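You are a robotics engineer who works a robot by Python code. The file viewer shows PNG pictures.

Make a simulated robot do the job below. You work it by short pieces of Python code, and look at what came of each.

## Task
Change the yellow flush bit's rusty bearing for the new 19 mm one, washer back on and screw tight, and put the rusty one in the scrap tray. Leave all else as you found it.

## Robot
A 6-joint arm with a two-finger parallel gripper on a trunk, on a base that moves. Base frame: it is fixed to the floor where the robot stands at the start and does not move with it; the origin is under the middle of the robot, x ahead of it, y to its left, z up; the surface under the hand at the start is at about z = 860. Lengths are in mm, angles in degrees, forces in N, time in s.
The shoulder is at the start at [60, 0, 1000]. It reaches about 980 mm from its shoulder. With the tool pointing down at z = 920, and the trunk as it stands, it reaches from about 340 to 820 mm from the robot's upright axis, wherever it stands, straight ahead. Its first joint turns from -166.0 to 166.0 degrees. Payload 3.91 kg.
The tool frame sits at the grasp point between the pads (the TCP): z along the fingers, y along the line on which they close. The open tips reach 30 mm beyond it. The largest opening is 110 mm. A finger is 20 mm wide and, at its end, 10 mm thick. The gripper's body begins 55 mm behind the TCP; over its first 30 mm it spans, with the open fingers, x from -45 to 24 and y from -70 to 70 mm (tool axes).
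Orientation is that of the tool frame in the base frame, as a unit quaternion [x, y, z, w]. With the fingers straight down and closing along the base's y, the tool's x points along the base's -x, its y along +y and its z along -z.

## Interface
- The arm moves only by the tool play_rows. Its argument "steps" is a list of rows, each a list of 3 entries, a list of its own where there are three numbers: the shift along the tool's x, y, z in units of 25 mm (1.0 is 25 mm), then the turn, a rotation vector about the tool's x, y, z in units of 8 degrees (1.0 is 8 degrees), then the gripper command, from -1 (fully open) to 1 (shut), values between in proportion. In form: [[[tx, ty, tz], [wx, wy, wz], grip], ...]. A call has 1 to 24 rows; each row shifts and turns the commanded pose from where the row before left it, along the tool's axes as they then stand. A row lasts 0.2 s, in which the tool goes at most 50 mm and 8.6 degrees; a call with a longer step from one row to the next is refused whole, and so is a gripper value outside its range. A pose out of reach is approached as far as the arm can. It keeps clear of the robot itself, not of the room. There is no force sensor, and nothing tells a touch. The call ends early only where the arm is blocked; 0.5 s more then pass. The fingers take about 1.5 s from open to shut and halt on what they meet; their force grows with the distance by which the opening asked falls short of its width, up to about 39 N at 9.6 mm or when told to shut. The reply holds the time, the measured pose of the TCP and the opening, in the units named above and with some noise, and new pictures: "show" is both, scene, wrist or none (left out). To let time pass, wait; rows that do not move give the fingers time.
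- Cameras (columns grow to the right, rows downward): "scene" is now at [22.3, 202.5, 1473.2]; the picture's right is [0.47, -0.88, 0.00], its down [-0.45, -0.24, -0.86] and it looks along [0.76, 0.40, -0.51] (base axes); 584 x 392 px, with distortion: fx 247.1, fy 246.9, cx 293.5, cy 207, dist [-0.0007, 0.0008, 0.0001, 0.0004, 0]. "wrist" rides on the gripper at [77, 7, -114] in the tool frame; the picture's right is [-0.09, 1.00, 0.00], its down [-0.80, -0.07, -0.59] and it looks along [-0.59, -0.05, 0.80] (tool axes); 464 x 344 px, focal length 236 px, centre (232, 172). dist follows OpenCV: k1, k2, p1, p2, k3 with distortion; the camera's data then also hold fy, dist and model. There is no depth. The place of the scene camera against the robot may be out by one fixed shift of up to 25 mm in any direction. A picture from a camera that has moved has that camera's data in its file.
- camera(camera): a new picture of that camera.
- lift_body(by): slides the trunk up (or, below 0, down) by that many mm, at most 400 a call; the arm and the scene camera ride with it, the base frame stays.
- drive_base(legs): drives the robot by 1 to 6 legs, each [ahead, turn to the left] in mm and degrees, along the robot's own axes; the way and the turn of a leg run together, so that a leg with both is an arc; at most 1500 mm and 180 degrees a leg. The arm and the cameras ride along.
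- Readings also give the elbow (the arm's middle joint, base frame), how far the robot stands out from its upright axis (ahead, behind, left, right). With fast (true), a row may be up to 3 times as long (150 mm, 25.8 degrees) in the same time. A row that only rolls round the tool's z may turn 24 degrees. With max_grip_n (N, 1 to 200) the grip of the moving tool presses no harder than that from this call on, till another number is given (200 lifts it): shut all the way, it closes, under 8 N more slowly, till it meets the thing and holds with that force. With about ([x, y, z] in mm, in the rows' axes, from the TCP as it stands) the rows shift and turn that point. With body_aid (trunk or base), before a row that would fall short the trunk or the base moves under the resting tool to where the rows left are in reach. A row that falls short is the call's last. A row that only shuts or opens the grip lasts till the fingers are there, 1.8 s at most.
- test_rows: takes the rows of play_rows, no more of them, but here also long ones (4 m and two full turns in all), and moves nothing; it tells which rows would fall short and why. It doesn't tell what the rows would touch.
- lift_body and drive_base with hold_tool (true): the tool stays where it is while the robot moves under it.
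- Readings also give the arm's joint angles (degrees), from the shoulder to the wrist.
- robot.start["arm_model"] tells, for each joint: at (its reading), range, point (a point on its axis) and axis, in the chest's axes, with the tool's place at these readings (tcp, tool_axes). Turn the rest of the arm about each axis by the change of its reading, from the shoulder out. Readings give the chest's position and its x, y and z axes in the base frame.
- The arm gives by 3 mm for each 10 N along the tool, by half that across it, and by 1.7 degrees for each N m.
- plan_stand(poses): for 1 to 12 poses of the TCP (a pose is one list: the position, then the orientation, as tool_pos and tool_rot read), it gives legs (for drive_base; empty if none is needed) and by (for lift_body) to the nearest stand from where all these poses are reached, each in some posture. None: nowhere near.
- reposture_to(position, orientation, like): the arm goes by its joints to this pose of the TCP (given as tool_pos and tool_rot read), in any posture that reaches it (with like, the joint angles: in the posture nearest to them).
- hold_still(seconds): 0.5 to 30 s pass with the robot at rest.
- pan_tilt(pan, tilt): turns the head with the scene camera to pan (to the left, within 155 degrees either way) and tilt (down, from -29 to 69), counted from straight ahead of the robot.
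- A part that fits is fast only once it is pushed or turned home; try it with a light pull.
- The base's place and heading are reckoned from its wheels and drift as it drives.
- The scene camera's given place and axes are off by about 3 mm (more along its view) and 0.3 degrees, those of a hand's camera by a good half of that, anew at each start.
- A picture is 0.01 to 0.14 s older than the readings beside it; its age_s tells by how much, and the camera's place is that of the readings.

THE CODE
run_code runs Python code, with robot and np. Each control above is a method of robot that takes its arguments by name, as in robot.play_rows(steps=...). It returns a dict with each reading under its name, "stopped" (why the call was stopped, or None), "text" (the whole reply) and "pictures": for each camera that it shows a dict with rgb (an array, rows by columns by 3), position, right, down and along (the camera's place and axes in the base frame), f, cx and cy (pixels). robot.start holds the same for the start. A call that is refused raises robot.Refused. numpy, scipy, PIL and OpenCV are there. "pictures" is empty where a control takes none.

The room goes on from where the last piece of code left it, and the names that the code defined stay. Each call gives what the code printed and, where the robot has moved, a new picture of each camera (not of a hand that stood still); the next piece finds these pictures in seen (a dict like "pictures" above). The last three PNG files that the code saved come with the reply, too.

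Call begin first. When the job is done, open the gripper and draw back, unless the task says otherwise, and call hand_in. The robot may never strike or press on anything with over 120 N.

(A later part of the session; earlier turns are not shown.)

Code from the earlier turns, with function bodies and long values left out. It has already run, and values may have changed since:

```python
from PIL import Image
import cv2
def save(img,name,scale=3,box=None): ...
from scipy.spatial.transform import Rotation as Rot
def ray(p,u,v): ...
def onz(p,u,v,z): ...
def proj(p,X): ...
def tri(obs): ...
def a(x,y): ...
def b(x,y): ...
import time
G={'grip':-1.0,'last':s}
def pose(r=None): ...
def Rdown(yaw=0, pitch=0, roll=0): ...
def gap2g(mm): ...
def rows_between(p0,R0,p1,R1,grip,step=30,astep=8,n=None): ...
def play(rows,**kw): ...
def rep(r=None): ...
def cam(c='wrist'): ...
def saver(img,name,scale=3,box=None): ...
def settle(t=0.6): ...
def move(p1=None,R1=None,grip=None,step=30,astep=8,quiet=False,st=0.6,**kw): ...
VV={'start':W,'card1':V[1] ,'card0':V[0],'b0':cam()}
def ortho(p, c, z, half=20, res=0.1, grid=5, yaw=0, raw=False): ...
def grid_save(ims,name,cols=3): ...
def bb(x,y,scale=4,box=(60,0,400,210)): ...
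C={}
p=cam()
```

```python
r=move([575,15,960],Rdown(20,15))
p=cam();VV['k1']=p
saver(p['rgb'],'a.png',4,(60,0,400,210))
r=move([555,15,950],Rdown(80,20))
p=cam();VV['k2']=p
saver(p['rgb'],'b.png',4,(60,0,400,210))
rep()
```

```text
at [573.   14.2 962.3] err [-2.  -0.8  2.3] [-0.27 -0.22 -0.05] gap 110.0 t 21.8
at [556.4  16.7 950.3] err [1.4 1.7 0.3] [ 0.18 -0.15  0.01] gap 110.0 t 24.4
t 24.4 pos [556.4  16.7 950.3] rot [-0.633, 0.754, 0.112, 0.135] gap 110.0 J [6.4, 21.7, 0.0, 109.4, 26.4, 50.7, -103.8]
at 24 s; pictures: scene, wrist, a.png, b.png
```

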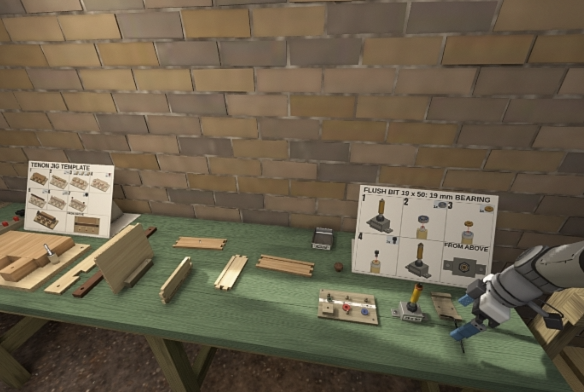

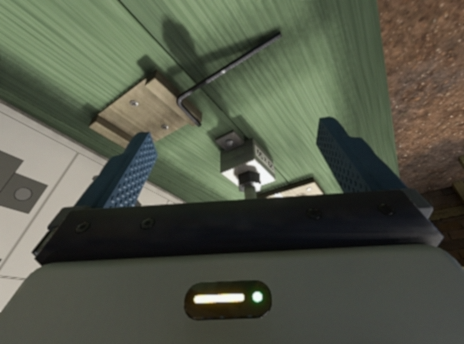

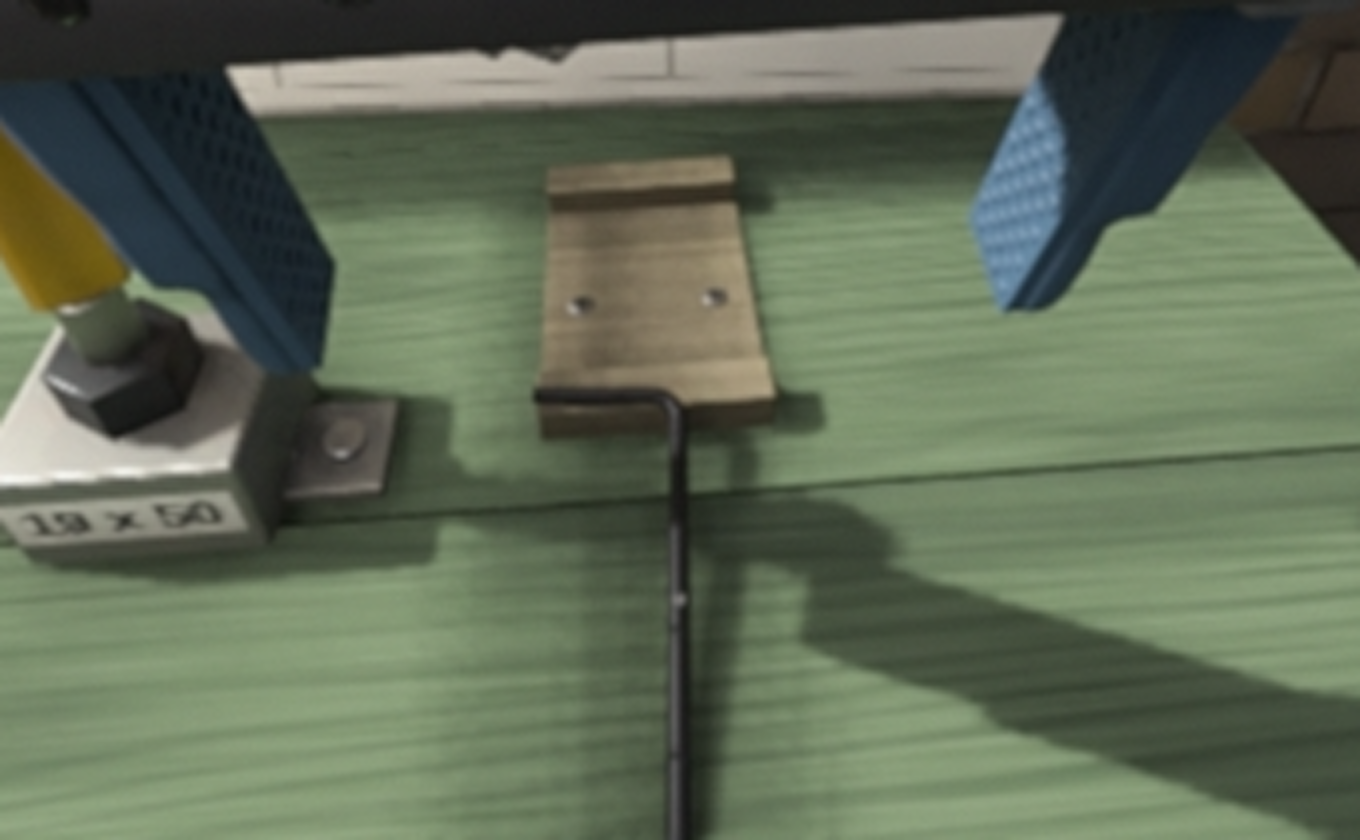

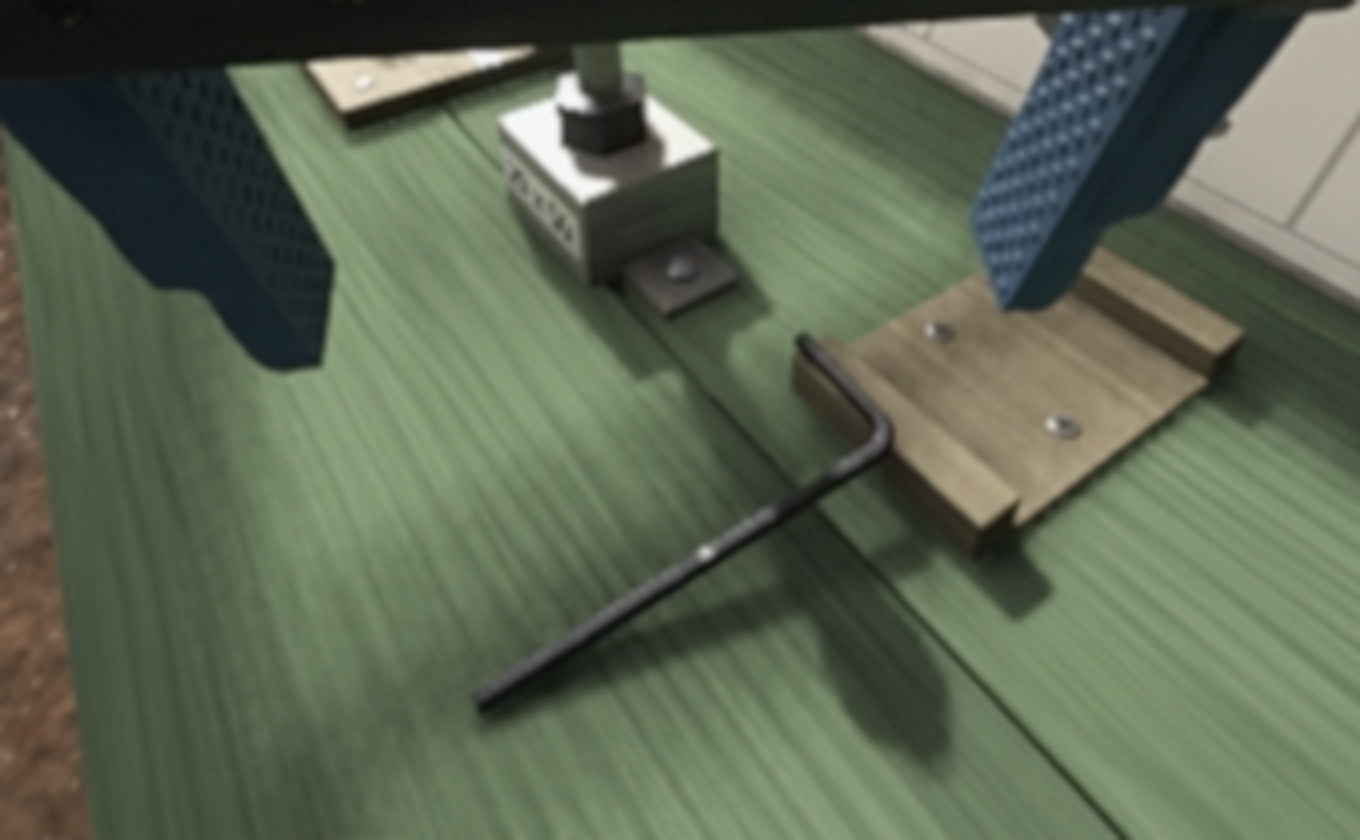

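```python
def shot(name=None,n=6):
    ims=[];
    for i in range(n):
        p=cam(); ims.append(p['rgb'].astype(np.float32))
    p=dict(p); p['rgbf']=np.mean(ims,0); p['rgb']=np.clip(p['rgbf']+.5,0,255).astype(np.uint8); p['noise']=float(np.std(ims,0).mean())
    p['tp'],p['tR']=pose(); p['gap']=G['last']['finger_gap']; p['J']=G['last']['joint angles']
    if name: VV[name]=p
    return p
X,e=tri([(VV['t0'],*bb(681,522)),(VV['card0'],617/3,222/3),b(396,662)]);print(X,e)
def crop(p,X,h=30,scale=8,gamma=1.0,marks=None):
    u,v=proj(p,X); u0,v0=int(round(u))-h,int(round(v))-h
    src=p.get('rgbf',p['rgb']).astype(np.float32)
    M=np.array([[1/scale,0,u0+.5/scale-.5],[0,1/scale,v0+.5/scale-.5]])
    im=cv2.warpAffine(src,M,(2*h*scale,2*h*scale),flags=cv2.INTER_CUBIC|cv2.WARP_INVERSE_MAP)
    im=(255*(np.clip(im,0,255)/255)**gamma).astype(np.uint8)
    if marks is not None:
        for m in marks:
            q=(proj(p,m)-[u0,v0])*scale-.5
            cv2.circle(im,(int(round(q[0]*16)),int(round(q[1]*16))),16,(0,255,255),-1,cv2.LINE_AA,4)
    return np.ascontiguousarray(im[::-1,::-1])
def lookpose(X,R,t): return np.array(X)-R.apply(t)
BT=X.copy()
move([540,20,1060],Rdown(50,10))
R=Rdown(20,0)
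move(lookpose(BT,R,[45,0,70]),R)
move(lookpose(BT,R,[45,0,20]),R); p=shot('c0'); print(p['noise'])
move(lookpose(BT,R,[50,0,-25]),R); p=shot('c1')
grid_save([crop(VV[k],BT,36,8,0.6) for k in ['c0','c1']],'a.png',2)
```

```text
[566.93 131.12 981.48] [[0.3, -1.7], [-0.1, -0.6], [0.1, 1.1]]
at [ 538.6   18.  1059.8] err [-1.4 -2.  -0.2] [-0.09 -0.04 -0.02] gap 110.0 t 26.3
at [ 610.2  144.7 1050.5] err [ 0.99 -1.81 -0.98] [-0.06  0.34 -0.08] gap 110.0 t 28.3
at [ 609.7  146.6 1002.3] err [0.49 0.09 0.82] [ 0.04 -0.23 -0.08] gap 110.0 t 29.7
5.85114860534668
at [613.8 150.6 954.6] err [-0.11  2.38 -1.88] [0.   0.   0.62] gap 110.0 t 31.2
at 31 s; pictures: scene, wrist, a.png
```

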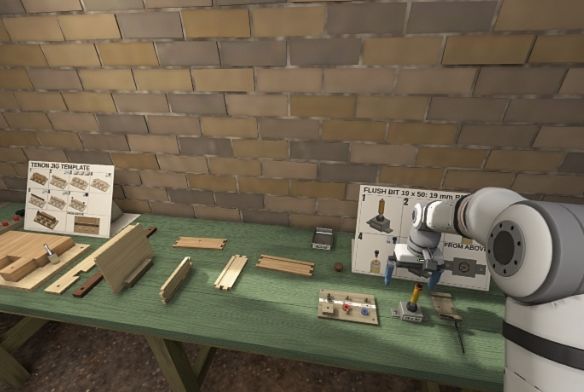

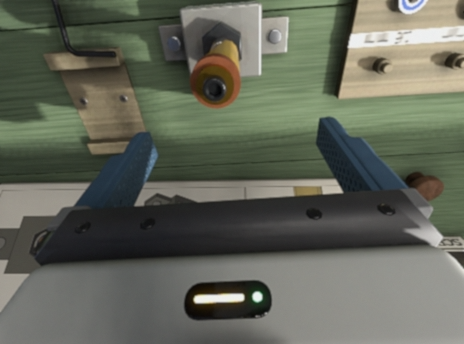

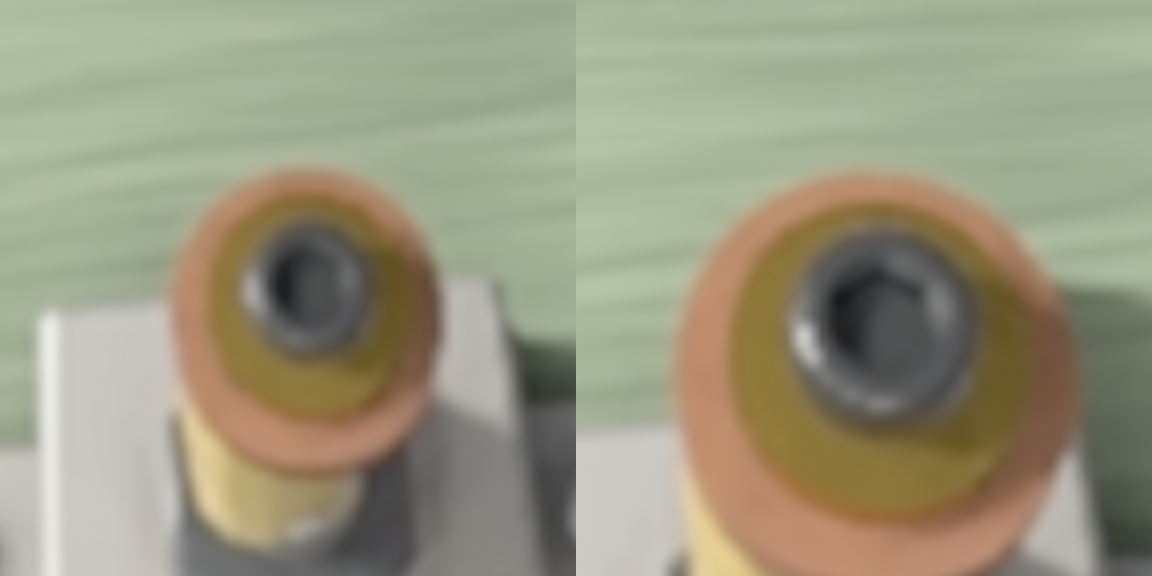

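```python
def arc_to(X,yaw,pitch,t,about=None,**kw):
    # go round X keeping its place in the tool frame
    R1=Rdown(yaw,pitch); p0,R0=pose(); t0=R0.inv().apply(np.array(X)-p0)
    dv=(R0.inv()*R1).as_rotvec(); n=max(1,int(np.ceil(np.degrees(np.linalg.norm(dv))/7.5)),int(np.ceil(np.linalg.norm(t0-t)/20)))
    rows=[];pp,RR=p0,R0
    for i in range(1,n+1):
        Ri=R0*Rot.from_rotvec(dv*i/n); pi=np.array(X)-Ri.apply(t0+(np.array(t)-t0)*i/n)
        rows+=rows_between(pp,RR,pi,Ri,G['grip'],45,8.4); pp,RR=pi,Ri
    play(rows); settle(); p,R=pose(); print('at',p,'err',p-pi,np.degrees((R*R1.inv()).as_rotvec()),G['last']['joint angles'])
names=[]
for yaw,pitch,t in [(-25,0,[48,0,-10]),(-70,0,[48,0,-10]),(-40,25,[45,0,0]),(20,25,[45,0,0]),(20,45,[45,0,0]),(70,30,[45,0,0]),(65,0,[48,0,-10]),(110,0,[48,0,-10]),(20,0,[40,0,30])]:
    arc_to(BT,yaw,pitch,np.array(t,float)); nm=f'r{yaw}_{pitch}'; shot(nm); names.append(nm)
grid_save([crop(VV[k],BT,36,6,0.6,[BT]) for k in names],'a.png',3)
print([round(VV[k]['noise'],1) for k in names])
```

```text
at [609.9 111.4 973.5] err [-0.53  0.56  2.02] [ 0.09 -0.14 -0.29] [-11.6, 28.3, 0.0, 92.4, 0.1, 59.1, 36.8]
at [584.2  87.3 972.3] err [0.86 1.28 0.82] [ 0.04  0.25 -0.37] [-9.4, 24.6, 0.0, 98.6, 0.0, 57.1, 79.6]
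at [596.6 104.5 999.8] err [-1.57 -0.41 -0.7 ] [ 0.22 -0.26  0.31] [-18.9, 19.5, 0.0, 104.9, -30.1, 45.9, 78.0]
at [ 605.7  145.6 1001.7] err [0.45 0.53 1.2 ] [-0.52 -0.09 -0.05] [-14.2, 17.3, 0.0, 108.1, 4.2, 29.9, -9.2]
at [ 596.3  141.5 1012.2] err [-0.53 -0.5  -1.1 ] [0.27 0.51 0.22] [-12.7, 11.3, 0.0, 121.9, 65.7, 6.0, -70.7]
at [ 579.5  166.5 1003.4] err [-0.76 -1.24 -0.58] [-0.06 -0.15 -0.19] [-8.2, 19.1, 0.0, 106.4, 37.8, 45.7, -86.6]
at [590.2 175.  970.4] err [ 2.99  0.38 -1.08] [-0.04 -0.16 -0.  ] [-18.3, 27.9, 0.0, 93.4, -0.1, 58.5, -46.5]
at [549.  177.  972.4] err [-1.51  0.77  0.92] [-0.09  0.07 -0.05] [-19.9, 23.2, 0.0, 100.6, -0.2, 56.3, -89.9]
at [ 605.4  145.2 1012.4] err [0.89 0.4  0.92] [0.21 0.15 0.28] [-14.8, 26.7, 0.0, 88.3, 0.2, 65.2, -5.5]
[4.8, 5.5, 5.3, 4.6, 2.4, 4.5, 4.1, 4.1, 2.9]
at 53 s; pictures: scene, wrist, a.png
```

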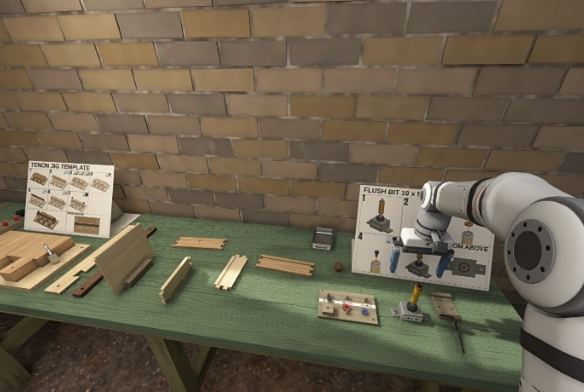

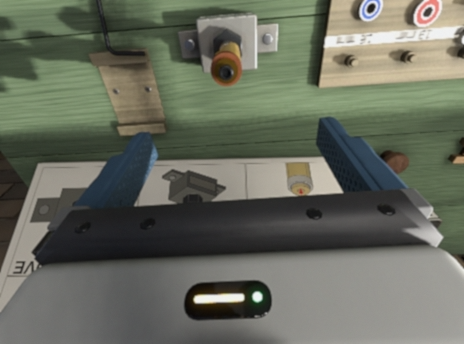

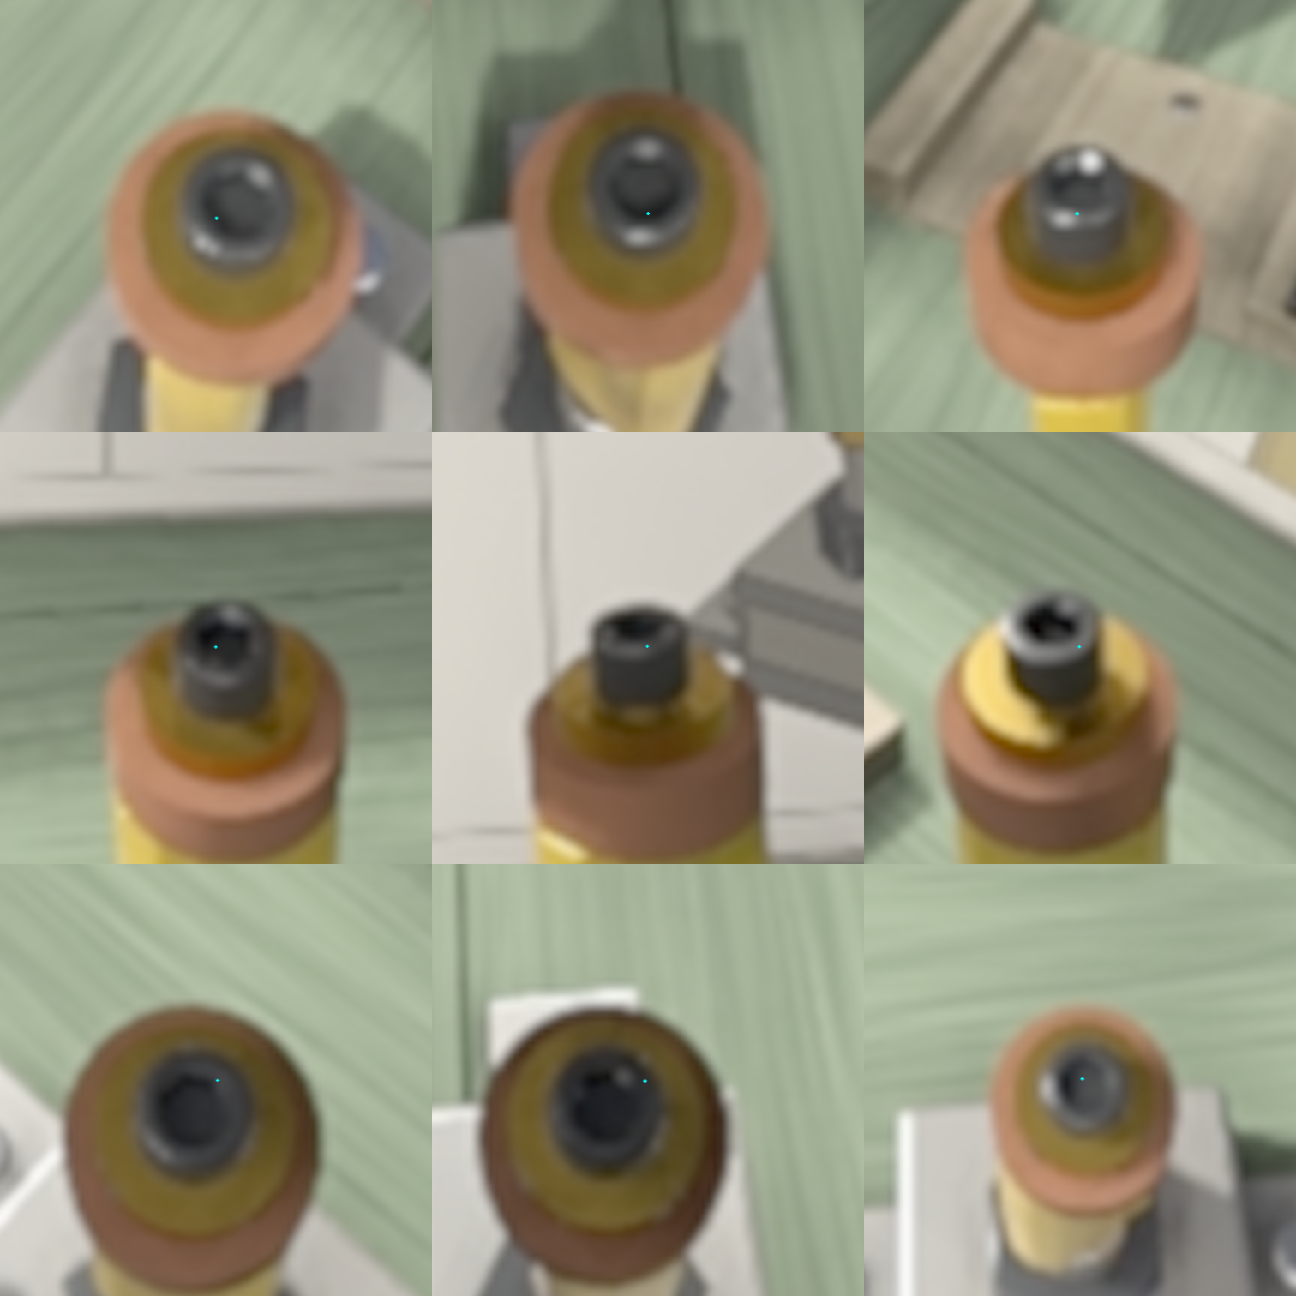

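```python
from scipy.optimize import least_squares
def uncrop(p,X,x,y,h,scale):
    u,v=proj(p,X); u0,v0=int(round(u))-h,int(round(v))-h
    n=2*h*scale
    return u0+(n-(x%n)-.5)/scale, v0+(n-(y%n)-.5)/scale
obs={}
for k,(x,y) in zip(names,[(238,204),(643,186),(1080,187),(226,636),(640,627),(1052,622),(195,1106),(606,1103),(1084,1085)]):
    obs[k]=uncrop(VV[k],BT,x,y,36,6)
obs['c0']=uncrop(VV['c0'],BT,308,283,36,8); obs['c1']=uncrop(VV['c1'],BT,884,320,36,8)
def Rc(p): return np.stack([p['right'],p['down'],p['along']],1)
for k in obs:
    p=VV[k]; print(k,p['tR'].inv().apply(p['position']-p['tp']),np.degrees((p['tR'].inv()*Rot.from_matrix(Rc(p))).as_rotvec()),p['f'])
def corr(p,c):
    q=dict(p); M=Rc(p); q['position']=p['position']+M@c[:3]; M2=M@Rot.from_rotvec(np.radians(c[3:6])).as_matrix()
    q['right'],q['down'],q['along']=M2.T; return q
def res(x):
    return np.concatenate([proj(corr(VV[k],x[3:]),x[:3])-obs[k] for k in obs]+[x[3:6]/2*.3,x[6:9]/.2*.3])
f=least_squares(res,np.r_[BT,np.zeros(6)]);print(f.x); print(dict(zip(obs,f.fun[:-6].reshape(-1,2).round(2).tolist())))
```

```text
r-25_0 [  77.77    7.68 -113.  ] [-27.46 -30.16  91.49] 235.9
r-70_0 [  76.75    5.92 -113.76] [-27.54 -30.15  91.32] 235.9
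r-40_25 [  77.82    7.71 -114.82] [-27.52 -30.18  91.46] 235.9
r20_25 [  78.27    5.71 -114.45] [-27.66 -30.    91.47] 235.9
r20_45 [  78.33    7.53 -115.39] [-27.58 -30.12  91.45] 235.9
r70_30 [  76.87    6.35 -115.87] [-27.62 -30.12  91.49] 235.9
r65_0 [  78.38    8.66 -114.87] [-27.53 -30.14  91.63] 235.9
r110_0 [  77.37    6.63 -113.2 ] [-27.51 -30.    91.53] 235.9
r20_0 [  76.17    6.52 -113.88] [-27.44 -30.13  91.54] 235.9
c0 [  75.57    4.71 -114.  ] [-27.72 -30.02  91.52] 235.9
c1 [  78.9    6.4 -114.5] [-27.55 -30.26  91.64] 235.9
[565.92 129.01 985.2   -0.58   3.78  -4.71   0.69  -0.35  -0.03]
{'r-25_0': [1.48, -0.73], 'r-70_0': [-1.11, 0.69], 'r-40_25': [-0.74, 1.22], 'r20_25': [1.17, 0.19], 'r20_45': [-1.25, 1.38], 'r70_30': [-1.3, -2.72], 'r65_0': [-1.25, -0.07], 'r110_0': [0.05, 0.62], 'r20_0': [-0.1, 0.26], 'c0': [1.43, -1.54], 'c1': [1.41, 0.47]}
at 53 s; pictures: none, as the robot has not moved
```

```python
p0,R0=pose()
r=play(rows_between(p0,R0,p0+[0,20,0],R0,-1))
ims=[]
for i in range(14):
    c=cam(); ims.append(c['rgb']); pp,RR=pose()
    g=cv2.cvtColor(c['rgb'],cv2.COLOR_RGB2GRAY).astype(np.float32)[:130]
    if i==0: g0=g
    sh,_=cv2.phaseCorrelate(g0,g,cv2.createHanningWindow(g.shape[::-1],cv2.CV_32F))
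    print(G['last']['t'],pp,RR.inv().apply(c['position']-pp),c['position'],c['age_s'],np.round(sh,2),round(g.mean(),1))
    if i%2: settle(0.5)
```

```text
53.5 [ 604.3  162.9 1013.6] [  77.4     6.58 -112.11] [ 529.9  142.1 1126. ] 0.063 [-0.   0.5] 127.1
53.5 [ 604.3  162.9 1013.6] [  77.4     6.58 -112.11] [ 529.9  142.1 1126. ] 0.063 [0.   0.51] 124.5
54.0 [ 604.4  162.9 1013.5] [  77.05    6.73 -112.27] [ 530.1  142.1 1125.9] 0.072 [0.42 0.39] 115.0
54.0 [ 604.4  162.9 1013.5] [  77.05    6.73 -112.27] [ 530.1  142.1 1125.9] 0.072 [0.38 0.4 ] 120.5
54.5 [ 604.4  162.9 1013.6] [  77.08    6.63 -112.18] [ 530.1  142.  1125.9] 0.081 [0.44 0.4 ] 139.3
54.5 [ 604.4  162.9 1013.6] [  77.08    6.63 -112.18] [ 530.1  142.  1125.9] 0.081 [0.43 0.4 ] 130.1
55.0 [ 604.5  162.9 1013.6] [  77.17    6.67 -112.17] [ 530.1  142.  1125.9] 0.091 [0.44 0.37] 125.3
55.0 [ 604.5  162.9 1013.6] [  77.17    6.67 -112.17] [ 530.1  142.  1125.9] 0.091 [0.43 0.38] 130.8
55.5 [ 604.5  162.9 1013.6] [  77.17    6.67 -112.17] [ 530.1  142.  1125.9] 0.066 [0.41 0.37] 136.5
55.5 [ 604.5  162.9 1013.6] [  77.17    6.67 -112.17] [ 530.1  142.  1125.9] 0.066 [0.44 0.36] 130.5
56.0 [ 604.5  162.9 1013.6] [  77.17    6.67 -112.17] [ 530.1  142.  1125.9] 0.076 [0.45 0.39] 118.7
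56.0 [ 604.5  162.9 1013.6] [  77.17    6.67 -112.17] [ 530.1  142.  1125.9] 0.076 [0.42 0.38] 130.0
56.5 [ 604.5  162.9 1013.6] [  77.17    6.67 -112.17] [ 530.1  142.  1125.9] 0.085 [0.43 0.35] 129.7
56.5 [ 604.5  162.9 1013.6] [  77.17    6.67 -112.17] [ 530.1  142.  1125.9] 0.085 [0.42 0.38] 129.7
at 57 s; pictures: scene, wrist
```

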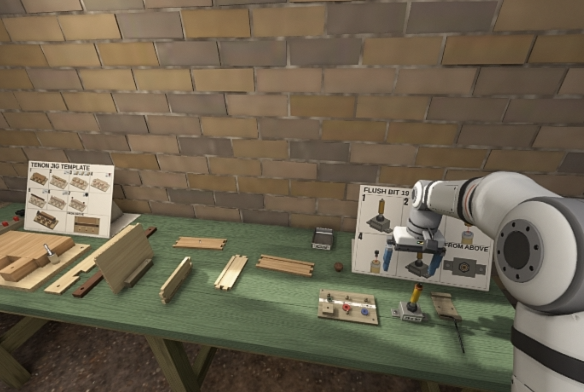

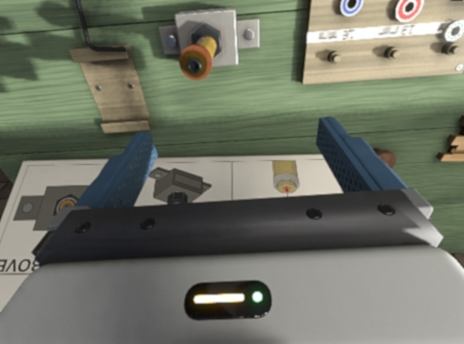

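```python
open('/workdir/runs/start0/vl.py','w').write('''
import numpy as np, cv2
from scipy.spatial.transform import Rotation as Rot
F=235.9; CX=232.; CY=172.
def prj(C,M,X):
    d=(X-C)@M
    return np.stack([CX+F*d[...,0]/d[...,2],CY+F*d[...,1]/d[...,2]],-1),d[...,2]
def gray(p):
    im=p.get('rgbf',p['rgb']).astype(np.float32)
    g=np.log(im.mean(2)+12)
    return cv2.GaussianBlur(g,(0,0),0.5)
NP=17
def grid(X,N,sz):
    a=np.cross(N,[0.94,0.342,0]); a/=np.linalg.norm(a); b=np.cross(N,a)
    i=(np.arange(NP)-NP//2)/(NP-1)*sz
    A,B=np.meshgrid(i,i)
    return X+A[...,None]*a+B[...,None]*b,a,b
_i=(np.arange(NP)-NP//2)/(NP//2)
_A,_B=np.meshgrid(_i,_i)
WW=np.exp(-(_A**2+_B**2)/(2*.6**2)).ravel(); WW/=WW.sum(); SW=np.sqrt(WW)
Q,_=np.linalg.qr(np.stack([SW,SW*_A.ravel(),SW*_B.ravel()],1))
def nrm(v):
    v=v*SW; v=v-(v@Q)@Q.T; return v
def samp(g,uv):
    sh=uv.shape[:-1]; uv=(uv.reshape(-1,NP*NP,2)-.5).astype(np.float32)
    return cv2.remap(g,uv[...,0],uv[...,1],cv2.INTER_CUBIC,borderMode=cv2.BORDER_REPLICATE).reshape(-1,NP*NP)
def visible(mask,uv):
    u=uv[...,0].astype(int); v=uv[...,1].astype(int)
    ok=(u>=1)&(u<463)&(v>=1)&(v<343)
    r=np.zeros(u.shape,bool); r[ok]=mask[v[ok],u[ok]]>0
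    return r
def match(g,uv,T,rad=4):
    # uv: (n,NP*NP,2) predicted; T: (n,NP*NP) normalised templates. returns shift, ncc, info
    n=len(uv); best=np.full(n,-9.); sh=np.zeros((n,2))
    for du in range(-rad,rad+1):
        for dv in range(-rad,rad+1):
            s=nrm(samp(g,uv+[du,dv])); c=(s*T).sum(1)/(np.linalg.norm(s,axis=1)+1e-9)-0.002*(du*du+dv*dv)
            m=c>best; best[m]=c[m]; sh[m]=[du,dv]
    for it in range(6):
        u=uv+sh[:,None]; s=nrm(samp(g,u)); ns=np.linalg.norm(s,axis=1)[:,None]+1e-9
        gx=nrm(samp(g,u+[.5,0])-samp(g,u-[.5,0]))/ns; gy=nrm(samp(g,u+[0,.5])-samp(g,u-[0,.5]))/ns; s=s/ns
        gx-=s*(gx*s).sum(1)[:,None]; gy-=s*(gy*s).sum(1)[:,None]
        J=np.stack([gx,gy],-1); H=np.einsum('npi,npj->nij',J,J); bb=np.einsum('npi,np->ni',J,T-s)
        sh+=np.clip(np.linalg.solve(H+1e-3*np.eye(2),bb[...,None])[...,0],-.7,.7)
    c=(s*T).sum(1)
    info=H/(np.maximum(2*(1-c),0.02)/12)[:,None,None]
    w,V=np.linalg.eigh(info); w=1/(1/np.maximum(w,1e-6)+0.08**2)
    w[:,0]*=(w[:,0]>1.0)
    L=np.sqrt(w)[:,:,None]*V.transpose(0,2,1)
    return sh,c,L,s
''')
import sys; sys.path.insert(0,'/workdir/runs/start0')
import vl, importlib; importlib.reload(vl)
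# nominal mount
ks=[k for k in VV if 'tR' in VV[k]]
RM0=Rot.concatenate([VV[k]['tR'].inv()*Rot.from_matrix(Rc(VV[k])) for k in ks]).mean()
TM0=np.mean([VV[k]['tR'].inv().apply(VV[k]['position']-VV[k]['tp']) for k in ks],0)
print(RM0.as_matrix(),TM0)
def toolproj(X,TM=None,RM=None):
    TM=TM0 if TM is None else TM; RM=RM0 if RM is None else RM
    return vl.prj(TM,RM.as_matrix(),np.array(X,float))[0]
def gmask(gap=110,extra=None):
    m=np.ones((344,464),np.uint8)
    cv2.fillPoly(m,[np.array([[0,270],[30,225],[55,202],[410,183],[440,205],[464,240],[464,344],[0,344]])],0)
    for sg in (1,-1):
        pts=[[x,sg*(gap/2+y),z] for x in(-12,12) for y,z in[(-2,33),(13,33),(-2,-50),(26,-50),(20,5)]]
        cv2.fillConvexPoly(m,cv2.convexHull(toolproj(pts).astype(np.int32)),0)
    if extra is not None:
        for e in extra: cv2.fillConvexPoly(m,cv2.convexHull(toolproj(e).astype(np.int32)),0)
    return m
im=VV['c0']['rgb'].copy(); im[gmask()==0]//=2
save(im,'a.png',2)
print(list(VV))
```

```text
[[-0.09 -0.8  -0.59]
 [ 1.   -0.07 -0.05]
 [ 0.   -0.59  0.8 ]] [  77.47    6.71 -114.34]
['start', 'card1', 'card0', 'b0', 'b1', 't0', 'k0', 'k1', 'k2', 'c0', 'c1', 'r-25_0', 'r-70_0', 'r-40_25', 'r20_25', 'r20_45', 'r70_30', 'r65_0', 'r110_0', 'r20_0']
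at 57 s; pictures: a.png
```

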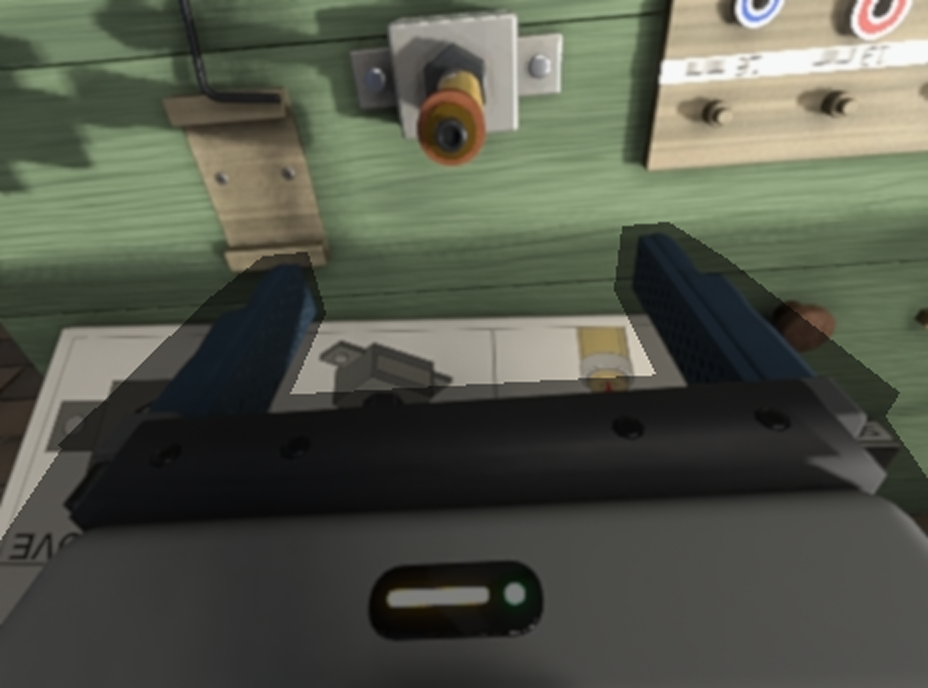

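```python
c1_,e=tri([(VV['t0'],*bb(248,416)),(VV['b1'],*bb(741,252)),(VV['card0'],897/3,210/3)]);print(c1_,e)
c2_,e=tri([(VV['t0'],*bb(272,88)),(VV['card1'],*bb(304,604)),(VV['card0'],872/3,417/3)]);print(c2_,e)
c3_,e=tri([(VV['t0'],*bb(1297,206)),(VV['card1'],*bb(1279,711)),(VV['card0'],281/3,346/3)]);print(c3_,e)
NC=np.cross(c2_-c1_,c3_-c1_);NC/=np.linalg.norm(NC); NC*=np.sign(NC[2]); print(NC)
UP=np.array([0,0,1.])
keys=[k for k in VV if k not in('card1',)]
for k in VV:
    p=VV[k]; p['g']=vl.gray(p); p['mask']=gmask(110); p['C']=p['position'].copy(); p['M']=Rot.from_matrix(Rc(p)).as_matrix()
def occl(p,X):
    # hidden by the bit or its holder?
    C=p['C']; bad=np.zeros(len(X),bool)
    for z in np.arange(900,990,8.):
        t=(z-X[:,2])/(C[2]-X[:,2]); Y=X+(C-X)*t[:,None]
        bad|=(t>0)&(t<1)&(np.hypot(Y[:,0]-566,Y[:,1]-130)<17)
    return bad
def seeds(k,step=9):
    p=VV[k]; g=p['g']
    gx=cv2.Sobel(g,cv2.CV_32F,1,0);gy=cv2.Sobel(g,cv2.CV_32F,0,1)
    m=cv2.erode(p['mask'],np.ones((17,17),np.uint8),borderValue=0)
    c=cv2.goodFeaturesToTrack(g,500,0.0015,step,mask=m,blockSize=7)[:,0]+.5
    return c
FE=[]
def addfeat(k):
    p=VV[k]; c=seeds(k); out=[]
    D=np.c_[(c-[232,172])/vl.F,np.ones(len(c))]@p['M'].T
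    for d in D:
        if d[2]>-0.05: continue
        X=p['C']+d*(864-p['C'][2])/d[2]; N=UP
        if (X-c1_)@NC<0:
            X=p['C']+d*((c1_-p['C'])@NC)/(d@NC); N=NC
            h=(X-c1_)@np.array([.342,-.94,0])
            if not(5<h<380 and 870<X[2]<1080): continue
        else:
            if X@[.94,.342,0]<440 or X@[.94,.342,0]>745 or not(-260<X@[-.342,.94,0]<260): continue
        dist=np.linalg.norm(X-p['C'])
        if dist>330: continue
        if any(np.linalg.norm(f['X']-X)<7 for f in FE): continue
        if occl(p,X[None])[0]: continue
        FE.append(dict(X=X,N=N,ref=k,sz=max(dist,200)/vl.F*18,ray=(c[len(out)%len(c)])))
for k in ['c0','r20_0','k1','b0','r20_25','r65_0','r-25_0','t0','k0','r110_0','r-70_0','b1','r20_45']: addfeat(k)
print(len(FE))
def patches(p,idx):
    Gd=np.array([FE[i]['grid']+FE[i]['X'] for i in idx]); uv,z=vl.prj(p['C'],p['M'],Gd); return uv,z
for f in FE: f['grid']=vl.grid(np.zeros(3),f['N'],f['sz'])[0].reshape(-1,3)
def templates():
    for f in FE:
        p=VV[f['ref']]; uv,_=vl.prj(p['C'],p['M'],f['grid']+f['X']); t=vl.nrm(vl.samp(p['g'],uv[None]))[0]; f['T']=t/np.linalg.norm(t)
def observe(p,rad=4,thr=0.8):
    X=np.array([f['X'] for f in FE]); N=np.array([f['N'] for f in FE])
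    uv,z=vl.prj(p['C'],p['M'],X); dv=p['C']-X; dn=np.linalg.norm(dv,axis=1)
    idx=np.where((z>50)&vl.visible(p['mask'],uv)&((dv*N).sum(1)/dn>0.35)&(dn<420)&~occl(p,X))[0]
    if len(idx)==0: return idx,np.zeros((0,2)),np.zeros((0,2,2))
    U,_=patches(p,idx); ok=vl.visible(p['mask'],U).mean(1)>0.97; idx=idx[ok];U=U[ok]
    sh,c,L,_=vl.match(p['g'],U,np.array([FE[i]['T'] for i in idx]),rad)
    ok=(c>thr)&(np.abs(sh).max(1)<rad+1)
    return idx[ok],(uv[idx]+sh)[ok],L[ok]
templates()
t0=time.time();OB={k:observe(VV[k],6) for k in keys};print({k:len(OB[k][0]) for k in keys},time.time()-t0)
```

```text
[649.49 322.99 865.39] [[-0.5, -0.4], [0.2, 0.4], [0.3, 0.1]]
[709.75 322.94 975.16] [[0.7, 1.0], [-0.2, 0.5], [-0.3, -1.2]]
[792.54 -43.28 920.51] [[0.1, -0.4], [0.1, 1.1], [0.1, -0.5]]
[-0.85 -0.26  0.46]
642
{'start': 0, 'card0': 22, 'b0': 165, 'b1': 127, 't0': 229, 'k0': 228, 'k1': 163, 'k2': 118, 'c0': 232, 'c1': 139, 'r-25_0': 190, 'r-70_0': 142, 'r-40_25': 144, 'r20_25': 175, 'r20_45': 130, 'r70_30': 166, 'r65_0': 184, 'r110_0': 114, 'r20_0': 243} 16.21261692047119
at 57 s; pictures: none, as the robot has not moved
```

```python
import scipy.sparse as sp, scipy.sparse.linalg as spl
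def skew(v):
    v=np.atleast_2d(v); z=np.zeros(len(v)); return np.stack([np.stack([z,-v[:,2],v[:,1]],1),np.stack([v[:,2],z,-v[:,0]],1),np.stack([-v[:,1],v[:,0],z],1)],1)
def jac(C,M,X):
    d=(X-C)@M; iz=1/d[:,2]; P=np.zeros((len(X),2,3)); P[:,0,0]=P[:,1,1]=vl.F*iz; P[:,0,2]=-vl.F*d[:,0]*iz**2; P[:,1,2]=-vl.F*d[:,1]*iz**2
    JX=P@M.T; return JX,np.concatenate([-JX,P@skew(d)],2),d[:,:2]*iz[:,None]   # M<-M*exp(w)
HE=dict(t=TM0.copy(),R=RM0)
def prior_tool(p):
    Rt=Rot.from_matrix(Rc(p))*RM0.inv(); pt=p['position']-Rt.apply(TM0)
    if 'tp' in p: return (pt+p['tp'])/2,Rot.concatenate([Rt,p['tR']]).mean(),0.6
    return pt,Rt,0.9
def BA(keys,iters=8,fitf=False):
    nv=len(keys);nf=len(FE); N=nv*6+nf*3+7
    for it in range(iters):
        R_,C_,V_,rr=[],[],[],[];row=0;allr=[]
        def add(cols,Jm,r):
            nonlocal row
            m=Jm.shape[0]; R_.append(np.repeat(np.arange(row,row+m),Jm.shape[1])); C_.append(np.broadcast_to(cols,Jm.shape).ravel()); V_.append(Jm.ravel()); rr.append(r); row+=m
        for j,k in enumerate(keys):
            p=VV[k]; idx,uv,L=OB[k]
            if len(idx):
                X=np.array([FE[i]['X'] for i in idx]); e=vl.prj(p['C'],p['M'],X)[0]-uv
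                JX,JC,Jf=jac(p['C'],p['M'],X); r=np.einsum('nij,nj->ni',L,e); n2=(r**2).sum(1); allr.append(n2)
                cc=max(2,12-3*it); w=1/np.sqrt(1+n2/cc**2); Lw=L*w[:,None,None]
                Jm=Lw@np.concatenate([JC,JX,Jf[:,:,None]],2)
                cols=np.c_[np.tile(j*6+np.arange(6),(len(idx),1)),nv*6+idx[:,None]*3+np.arange(3),np.full(len(idx),N-1)]
                add(np.repeat(cols,2,0),Jm.reshape(-1,10),(r*w[:,None]).ravel())
            pt,Rt,sg=prior_tool(p); Rm=Rt.as_matrix()
            add(np.r_[j*6+np.arange(3),N-7+np.arange(3)],np.c_[np.eye(3),-Rm]/sg,(p['C']-pt-Rm@HE['t'])/sg)
            sr=np.radians(.1); add(np.r_[j*6+3+np.arange(3),N-4+np.arange(3)],np.c_[np.eye(3),-np.eye(3)]/sr,((Rt*HE['R']).inv()*Rot.from_matrix(p['M'])).as_rotvec()/sr)
        add(N-7+np.arange(3),np.eye(3)/2.5,(HE['t']-TM0)/2.5); add(N-4+np.arange(3),np.eye(3)/.005,(RM0.inv()*HE['R']).as_rotvec()/.005)
        sf=3 if fitf else 1e-3; add(np.array([N-1]),np.array([[1/sf]]),np.array([(vl.F-235.9)/sf if fitf else 0]))
        J=sp.csr_matrix((np.concatenate(V_),(np.concatenate(R_),np.concatenate(C_))),shape=(row,N)); r=np.concatenate(rr)
        D=np.zeros(N);D[nv*6:nv*6+nf*3]=1/6**2
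        dx=spl.spsolve((J.T@J+sp.diags(D)).tocsc(),-J.T@r)
        for j,k in enumerate(keys):
            p=VV[k]; p['C']=p['C']+dx[j*6:j*6+3]; p['M']=p['M']@Rot.from_rotvec(dx[j*6+3:j*6+6]).as_matrix()
        for i,f in enumerate(FE): f['X']=f['X']+dx[nv*6+3*i:nv*6+3*i+3]
        HE['t']=HE['t']+dx[N-7:N-4]; HE['R']=HE['R']*Rot.from_rotvec(dx[N-4:N-1]); vl.F+=dx[N-1]
    print('median chi',np.sqrt(np.median(np.concatenate(allr))),'HE',HE['t'],np.degrees((RM0.inv()*HE['R']).as_rotvec()),'F',vl.F)
keys.remove('start')
BA(keys)
for it in range(2):
    templates(); OB={k:observe(VV[k],1,0.85) for k in keys}; BA(keys,fitf=it==1)
def toolpose(p):
    R=Rot.from_matrix(p['M'])*HE['R'].inv(); return p['C']-R.apply(HE['t']),R
for k in keys:
    p=VV[k]; t,R=toolpose(p); pt,Rt,_=prior_tool(p)
    Rt2=Rot.from_matrix(Rc(p))*RM0.inv()
    print(k,len(OB[k][0]),'cam',p['position']-Rt2.apply(TM0)-t,'tool',p['tp']-t if 'tp' in p else '',np.degrees((Rt*R.inv()).as_rotvec()))
```

```text
median chi 0.7678531309081473 HE [  77.47    5.57 -113.11] [-0.16 -0.19  0.02] F 235.90006042316708
median chi 0.5621692564082247 HE [  77.19    5.37 -113.35] [-0.1  -0.14  0.01] F 235.8999728886402
median chi 0.5700696676568888 HE [  76.99    5.33 -113.19] [-0.1  -0.14  0.02] F 235.52190326838243
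card0 18 cam [ 0.15  0.05 -0.13] tool  [-0.05 -0.01  0.01]
b0 135 cam [-0.45  0.5  -1.36] tool  [ 0.03  0.01 -0.01]
b1 114 cam [ 1.19 -0.24 -0.78] tool  [-0.1  -0.03  0.01]
t0 179 cam [ 0.24 -0.07  0.18] tool  [ 0.05 -0.    0.05]
k0 165 cam [ 0.23 -0.45  1.18] tool  [-0.01 -0.13 -0.08]
k1 132 cam [0.18 0.32 0.07] tool  [ 0.05  0.05 -0.06]
k2 84 cam [-0.45 -0.1   0.46] tool  [0.03 0.03 0.  ]
c0 209 cam [ 1.57 -0.72  0.06] tool [-0.87  0.15  0.34] [ 0.05  0.03 -0.04]
c1 100 cam [-0.54 -0.7   0.22] tool [ 0.46  0.36 -0.04] [-0.04  0.02  0.03]
r-25_0 162 cam [-0.22 -0.51 -0.03] tool [-0.22 -1.37  1.35] [-0.05  0.06 -0.03]
r-70_0 104 cam [0.21 0.52 0.07] tool [0.65 1.51 0.61] [ 0.02 -0.01  0.03]
r-40_25 116 cam [ 0.17  0.55 -0.27] tool [-0.   -0.45 -0.61] [0.04 0.02 0.06]
r20_25 140 cam [-0.61 -0.8   0.47] tool [-0.12  0.08  0.71] [-0.01  0.07 -0.02]
r20_45 116 cam [-1.3   0.65 -0.42] tool [ 0.25  0.29 -0.63] [ 0.03 -0.01  0.07]
r70_30 135 cam [-0.38  0.07  1.49] tool [-0.56  0.34 -0.23] [-0.02  0.1  -0.06]
r65_0 175 cam [-0.75  0.13  0.42] tool [ 1.29  0.22 -0.1 ] [ 0.01 -0.06  0.02]
r110_0 104 cam [ 0.01  0.1  -1.47] tool [-0.02  0.2  -0.19] [ 0.06 -0.07 -0.01]
r20_0 197 cam [ 0.73  0.18 -1.21] tool [-0.49  0.15 -0.65] [ 0.04 -0.02  0.08]
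at 57 s; pictures: none, as the robot has not moved
```

```python
vl.F=235.9; BA(keys); templates()
def loc(p,extra=None,verbose=True):
    p['g']=vl.gray(p); p['mask']=gmask(p.get('gap',110),extra)
    pt,Rt,sg=prior_tool(p); C0=pt+Rt.apply(HE['t']); M0=Rt*HE['R']; p['C']=C0.copy(); p['M']=M0.as_matrix()
    for rad in (2,1):
        idx,uv,L=observe(p,rad,0.83); ok=np.array([FE[i].get('n',9)>=3 for i in idx],bool); idx,uv,L=idx[ok],uv[ok],L[ok]
        X=np.array([FE[i]['X'] for i in idx]).reshape(-1,3)
        for it in range(6):
            e=vl.prj(p['C'],p['M'],X)[0]-uv; _,JC,_=jac(p['C'],p['M'],X); r=np.einsum('nij,nj->ni',L,e); w=1/np.sqrt(1+(r**2).sum(1)/max(1.5,6-2*it)**2)
            J=((L*w[:,None,None])@JC).reshape(-1,6); r=(r*w[:,None]).ravel(); sr=np.radians(.07)
            J=np.r_[J,np.diag([1/sg]*3+[1/sr]*3)]; r=np.r_[r,(p['C']-C0)/sg,(M0.inv()*Rot.from_matrix(p['M'])).as_rotvec()/sr]
            H=J.T@J; dx=-np.linalg.solve(H,J.T@r); p['C']=p['C']+dx[:3]; p['M']=p['M']@Rot.from_rotvec(dx[3:]).as_matrix()
    p['nobs']=len(idx); p['sd']=np.sqrt(np.diag(np.linalg.inv(H))[:3]); fix(p); return toolpose(p)
def fix(p):
    q=dict(p); q['position']=p['C']; q['right'],q['down'],q['along']=p['M'].T; p['v']=q; return q
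def count():
    for f in FE: f['n']=0
    for k in keys:
        for i in OB[k][0]: FE[i]['n']+=1
count()
for k in keys: fix(VV[k])
p=shot('d0'); t,R=loc(p); CMD=dict(p=t.copy(),R=R)
def go(p1=None,R1=None,grip=None,step=30,astep=8,st=0.6,n=None,**kw):
    if grip is not None: G['grip']=grip
    p1=CMD['p'] if p1 is None else np.array(p1,float); R1=CMD['R'] if R1 is None else R1
    r=play(rows_between(CMD['p'],CMD['R'],p1,R1,G['grip'],step,astep,n),**kw); CMD['p']=p1.copy();CMD['R']=R1
    if st: r=settle(st)
    return r
def look(name=None,extra=None,n=6):
    p=shot(name,n); t,R=loc(p,extra); p['cmd']=(CMD['p'].copy(),CMD['R']); p['vp'],p['vR']=t,R
    print(name,'vis',t,'vis-cmd',t-CMD['p'],np.degrees((R*CMD['R'].inv()).as_rotvec()),'read-vis',p['tp']-t,'n',p['nobs'],'sd',p['sd'].max().round(2),'gap',p['gap'])
    return p
R=Rdown(20); c=np.array([570,131,1040.])
for i,d in enumerate([(0,0,0),(.5,0,0),(1,0,0),(1,2,0),(20,0,0),(0,0,0),(0,0,20),(0,0,0),(0,-30,0),(0,0,0)]):
    go(c+d,R); look(f'e{i}')
```

```text
median chi 0.5757493874951997 HE [  77.24    5.35 -113.3 ] [-0.11 -0.14  0.02] F 235.89989456403111
e0 vis [ 570.12  131.08 1040.47] vis-cmd [0.12 0.08 0.47] [ 0.11 -0.09 -0.06] read-vis [-0.32  0.02  0.43] n 180 sd 0.22 gap 110.0
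e1 vis [ 570.09  131.11 1040.45] vis-cmd [-0.41  0.11  0.45] [ 0.11 -0.1  -0.06] read-vis [-0.19 -0.01  0.35] n 182 sd 0.22 gap 110.0
e2 vis [ 570.1   131.12 1040.48] vis-cmd [-0.9   0.12  0.48] [ 0.1  -0.09 -0.06] read-vis [-0.2  -0.02  0.32] n 181 sd 0.22 gap 110.0
e3 vis [ 570.4  134.1 1040.2] vis-cmd [-0.6  1.1  0.2] [ 0.07 -0.11 -0.07] read-vis [-0.6 -0.7  0.2] n 172 sd 0.23 gap 110.0
e4 vis [ 589.5   132.29 1040.19] vis-cmd [-0.5   1.29  0.19] [ 0.03 -0.06 -0.08] read-vis [-0.2   1.11  0.41] n 204 sd 0.2 gap 110.0
e5 vis [ 569.07  130.05 1039.79] vis-cmd [-0.93 -0.95 -0.21] [ 0.09 -0.1  -0.06] read-vis [ 0.03 -0.15  0.01] n 187 sd 0.21 gap 110.0
e6 vis [ 569.24  130.09 1059.85] vis-cmd [-0.76 -0.91 -0.15] [ 0.08 -0.11 -0.07] read-vis [-1.14  0.01  0.25] n 203 sd 0.23 gap 110.0
e7 vis [ 569.38  130.66 1040.14] vis-cmd [-0.62 -0.34  0.14] [ 0.03 -0.08 -0.07] read-vis [-0.08  1.14 -0.94] n 174 sd 0.22 gap 110.0
e8 vis [ 569.51  100.69 1039.08] vis-cmd [-0.49 -0.31 -0.92] [ 0.06 -0.16 -0.07] read-vis [-0.21  0.41  0.92] n 181 sd 0.22 gap 110.0
e9 vis [ 569.09  130.74 1040.42] vis-cmd [-0.91 -0.26  0.42] [ 0.05 -0.1  -0.07] read-vis [-0.19  0.06  0.08] n 179 sd 0.21 gap 110.0
at 69 s; pictures: scene, wrist
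```

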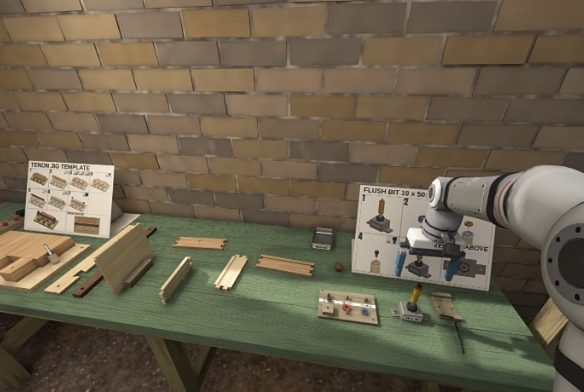

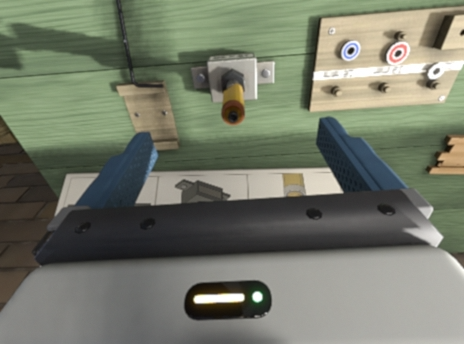

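```python
def q(tag=''):
    p=shot(None,2); t,R=loc(p); print(tag,'cmd',CMD['p']-c,'vis',t-c,'J',p['J'],np.degrees((R*CMD['R'].inv()).as_rotvec())); return t
for ax in range(3):
    for d in [.5]*5+[-.5]*5:
        e=np.zeros(3);e[ax]=d
        go(CMD['p']+e); q()
    print()
```

```text
cmd [0.5 0.  0. ] vis [ 0.57 -0.84  0.14] J [-14.3, 20.1, 0.0, 94.1, 0.0, 65.7, -5.6] [ 0.09 -0.11 -0.06]
 cmd [1. 0. 0.] vis [ 0.71 -0.77 -0.13] J [-14.3, 20.1, 0.0, 94.1, 0.0, 65.7, -5.6] [ 0.08 -0.12 -0.07]
 cmd [1.5 0.  0. ] vis [ 1.36  0.88 -0.27] J [-14.5, 20.3, 0.0, 93.9, 0.0, 65.7, -5.4] [ 0.01 -0.09 -0.08]
 cmd [2. 0. 0.] vis [ 2.97  0.36 -0.46] J [-14.4, 20.5, 0.0, 93.6, 0.0, 65.7, -5.5] [ 0.04 -0.05 -0.07]
 cmd [2.5 0.  0. ] vis [3.06 0.44 0.26] J [-14.4, 20.5, 0.0, 93.5, 0.0, 65.9, -5.5] [ 0.03 -0.07 -0.07]
 cmd [2. 0. 0.] vis [ 2.36 -0.12  0.03] J [-14.4, 20.4, 0.0, 93.7, 0.0, 65.8, -5.5] [ 0.05 -0.07 -0.06]
 cmd [1.5 0.  0. ] vis [ 1.99  0.87 -0.2 ] J [-14.5, 20.4, 0.0, 93.8, 0.0, 65.7, -5.4] [ 0.04 -0.08 -0.07]
 cmd [1. 0. 0.] vis [ 1.5   1.04 -0.67] J [-14.5, 20.3, 0.0, 93.9, 0.0, 65.7, -5.4] [ 0.04 -0.12 -0.08]
 cmd [0.5 0.  0. ] vis [ 1.51  1.1  -0.68] J [-14.5, 20.3, 0.0, 93.9, 0.0, 65.7, -5.4] [ 0.03 -0.11 -0.08]
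 cmd [0. 0. 0.] vis [ 0.45  1.42 -0.9 ] J [-14.6, 20.2, 0.0, 94.1, 0.0, 65.6, -5.3] [ 0.06 -0.06 -0.07]

 cmd [0.  0.5 0. ] vis [ 0.57  1.58 -0.08] J [-14.6, 20.2, 0.0, 94.0, 0.0, 65.7, -5.3] [ 0.03 -0.08 -0.07]
 cmd [0. 1. 0.] vis [ 0.56  1.55 -0.08] J [-14.6, 20.2, 0.0, 94.0, 0.0, 65.7, -5.3] [ 0.03 -0.08 -0.07]
 cmd [0.  1.5 0. ] vis [ 0.17  2.38 -0.29] J [-14.7, 20.2, 0.0, 94.0, 0.0, 65.6, -5.2] [ 0.06 -0.09 -0.07]
 cmd [0. 2. 0.] vis [ 0.73  3.75 -0.64] J [-14.8, 20.3, 0.0, 93.9, 0.0, 65.7, -5.1] [ 0.08 -0.1  -0.07]
 cmd [0.  2.5 0. ] vis [ 0.41  4.78 -0.82] J [-14.9, 20.3, 0.0, 93.9, 0.0, 65.6, -5.0] [ 0.03 -0.09 -0.08]
 cmd [0. 2. 0.] vis [ 0.41  4.76 -0.8 ] J [-14.9, 20.3, 0.0, 93.9, 0.0, 65.6, -5.0] [ 0.04 -0.1  -0.08]
 cmd [0.  1.5 0. ] vis [ 0.16  3.27 -0.03] J [-14.8, 20.2, 0.0, 94.0, 0.0, 65.7, -5.1] [ 0.08 -0.09 -0.06]
 cmd [0. 1. 0.] vis [ 0.8   2.45 -0.24] J [-14.7, 20.3, 0.0, 93.9, 0.0, 65.7, -5.2] [ 0.08 -0.09 -0.06]
 cmd [0.  0.5 0. ] vis [ 0.15  2.04 -0.47] J [-14.7, 20.2, 0.0, 94.1, 0.0, 65.6, -5.3] [ 0.07 -0.07 -0.07]
 cmd [0. 0. 0.] vis [-0.21  0.71 -0.76] J [-14.5, 20.1, 0.0, 94.2, 0.0, 65.5, -5.4] [ 0.08 -0.1  -0.07]

 cmd [0.  0.  0.5] vis [0.09 0.7  0.39] J [-14.5, 20.1, 0.0, 94.1, 0.0, 65.7, -5.4] [ 0.1  -0.08 -0.06]
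 cmd [0. 0. 1.] vis [-0.64  0.28  1.03] J [-14.5, 19.9, 0.0, 94.2, 0.0, 65.7, -5.4] [ 0.09 -0.07 -0.06]
 cmd [0.  0.  1.5] vis [-0.63  0.3   1.  ] J [-14.5, 19.9, 0.0, 94.2, 0.0, 65.7, -5.4] [ 0.09 -0.07 -0.06]
 cmd [0. 0. 2.] vis [0.34 0.95 1.78] J [-14.5, 20.1, 0.0, 93.9, 0.0, 65.9, -5.4] [ 0.05 -0.09 -0.07]
 cmd [0.  0.  2.5] vis [-0.04  1.75  2.49] J [-14.6, 20.0, 0.0, 93.8, 0.0, 66.0, -5.3] [ 0.1  -0.11 -0.06]
 cmd [0. 0. 2.] vis [0.51 1.59 1.73] J [-14.6, 20.1, 0.0, 93.8, 0.0, 65.9, -5.3] [ 0.06 -0.1  -0.08]
 cmd [0.  0.  1.5] vis [-0.13  1.08  1.6 ] J [-14.6, 20.0, 0.0, 94.0, 0.0, 65.9, -5.3] [ 0.06 -0.06 -0.06]
 cmd [0. 0. 1.] vis [0.01 1.15 1.34] J [-14.6, 20.0, 0.0, 94.0, 0.0, 65.8, -5.3] [ 0.05 -0.07 -0.07]
 cmd [0.  0.  0.5] vis [ 0.29  1.2  -0.17] J [-14.6, 20.1, 0.0, 94.1, 0.0, 65.6, -5.4] [ 0.06 -0.07 -0.07]
 cmd [0. 0. 0.] vis [-0.48  0.74 -0.43] J [-14.5, 20.0, 0.0, 94.3, 0.0, 65.6, -5.4] [ 0.07 -0.1  -0.07]
at 101 s; pictures: scene, wrist
```

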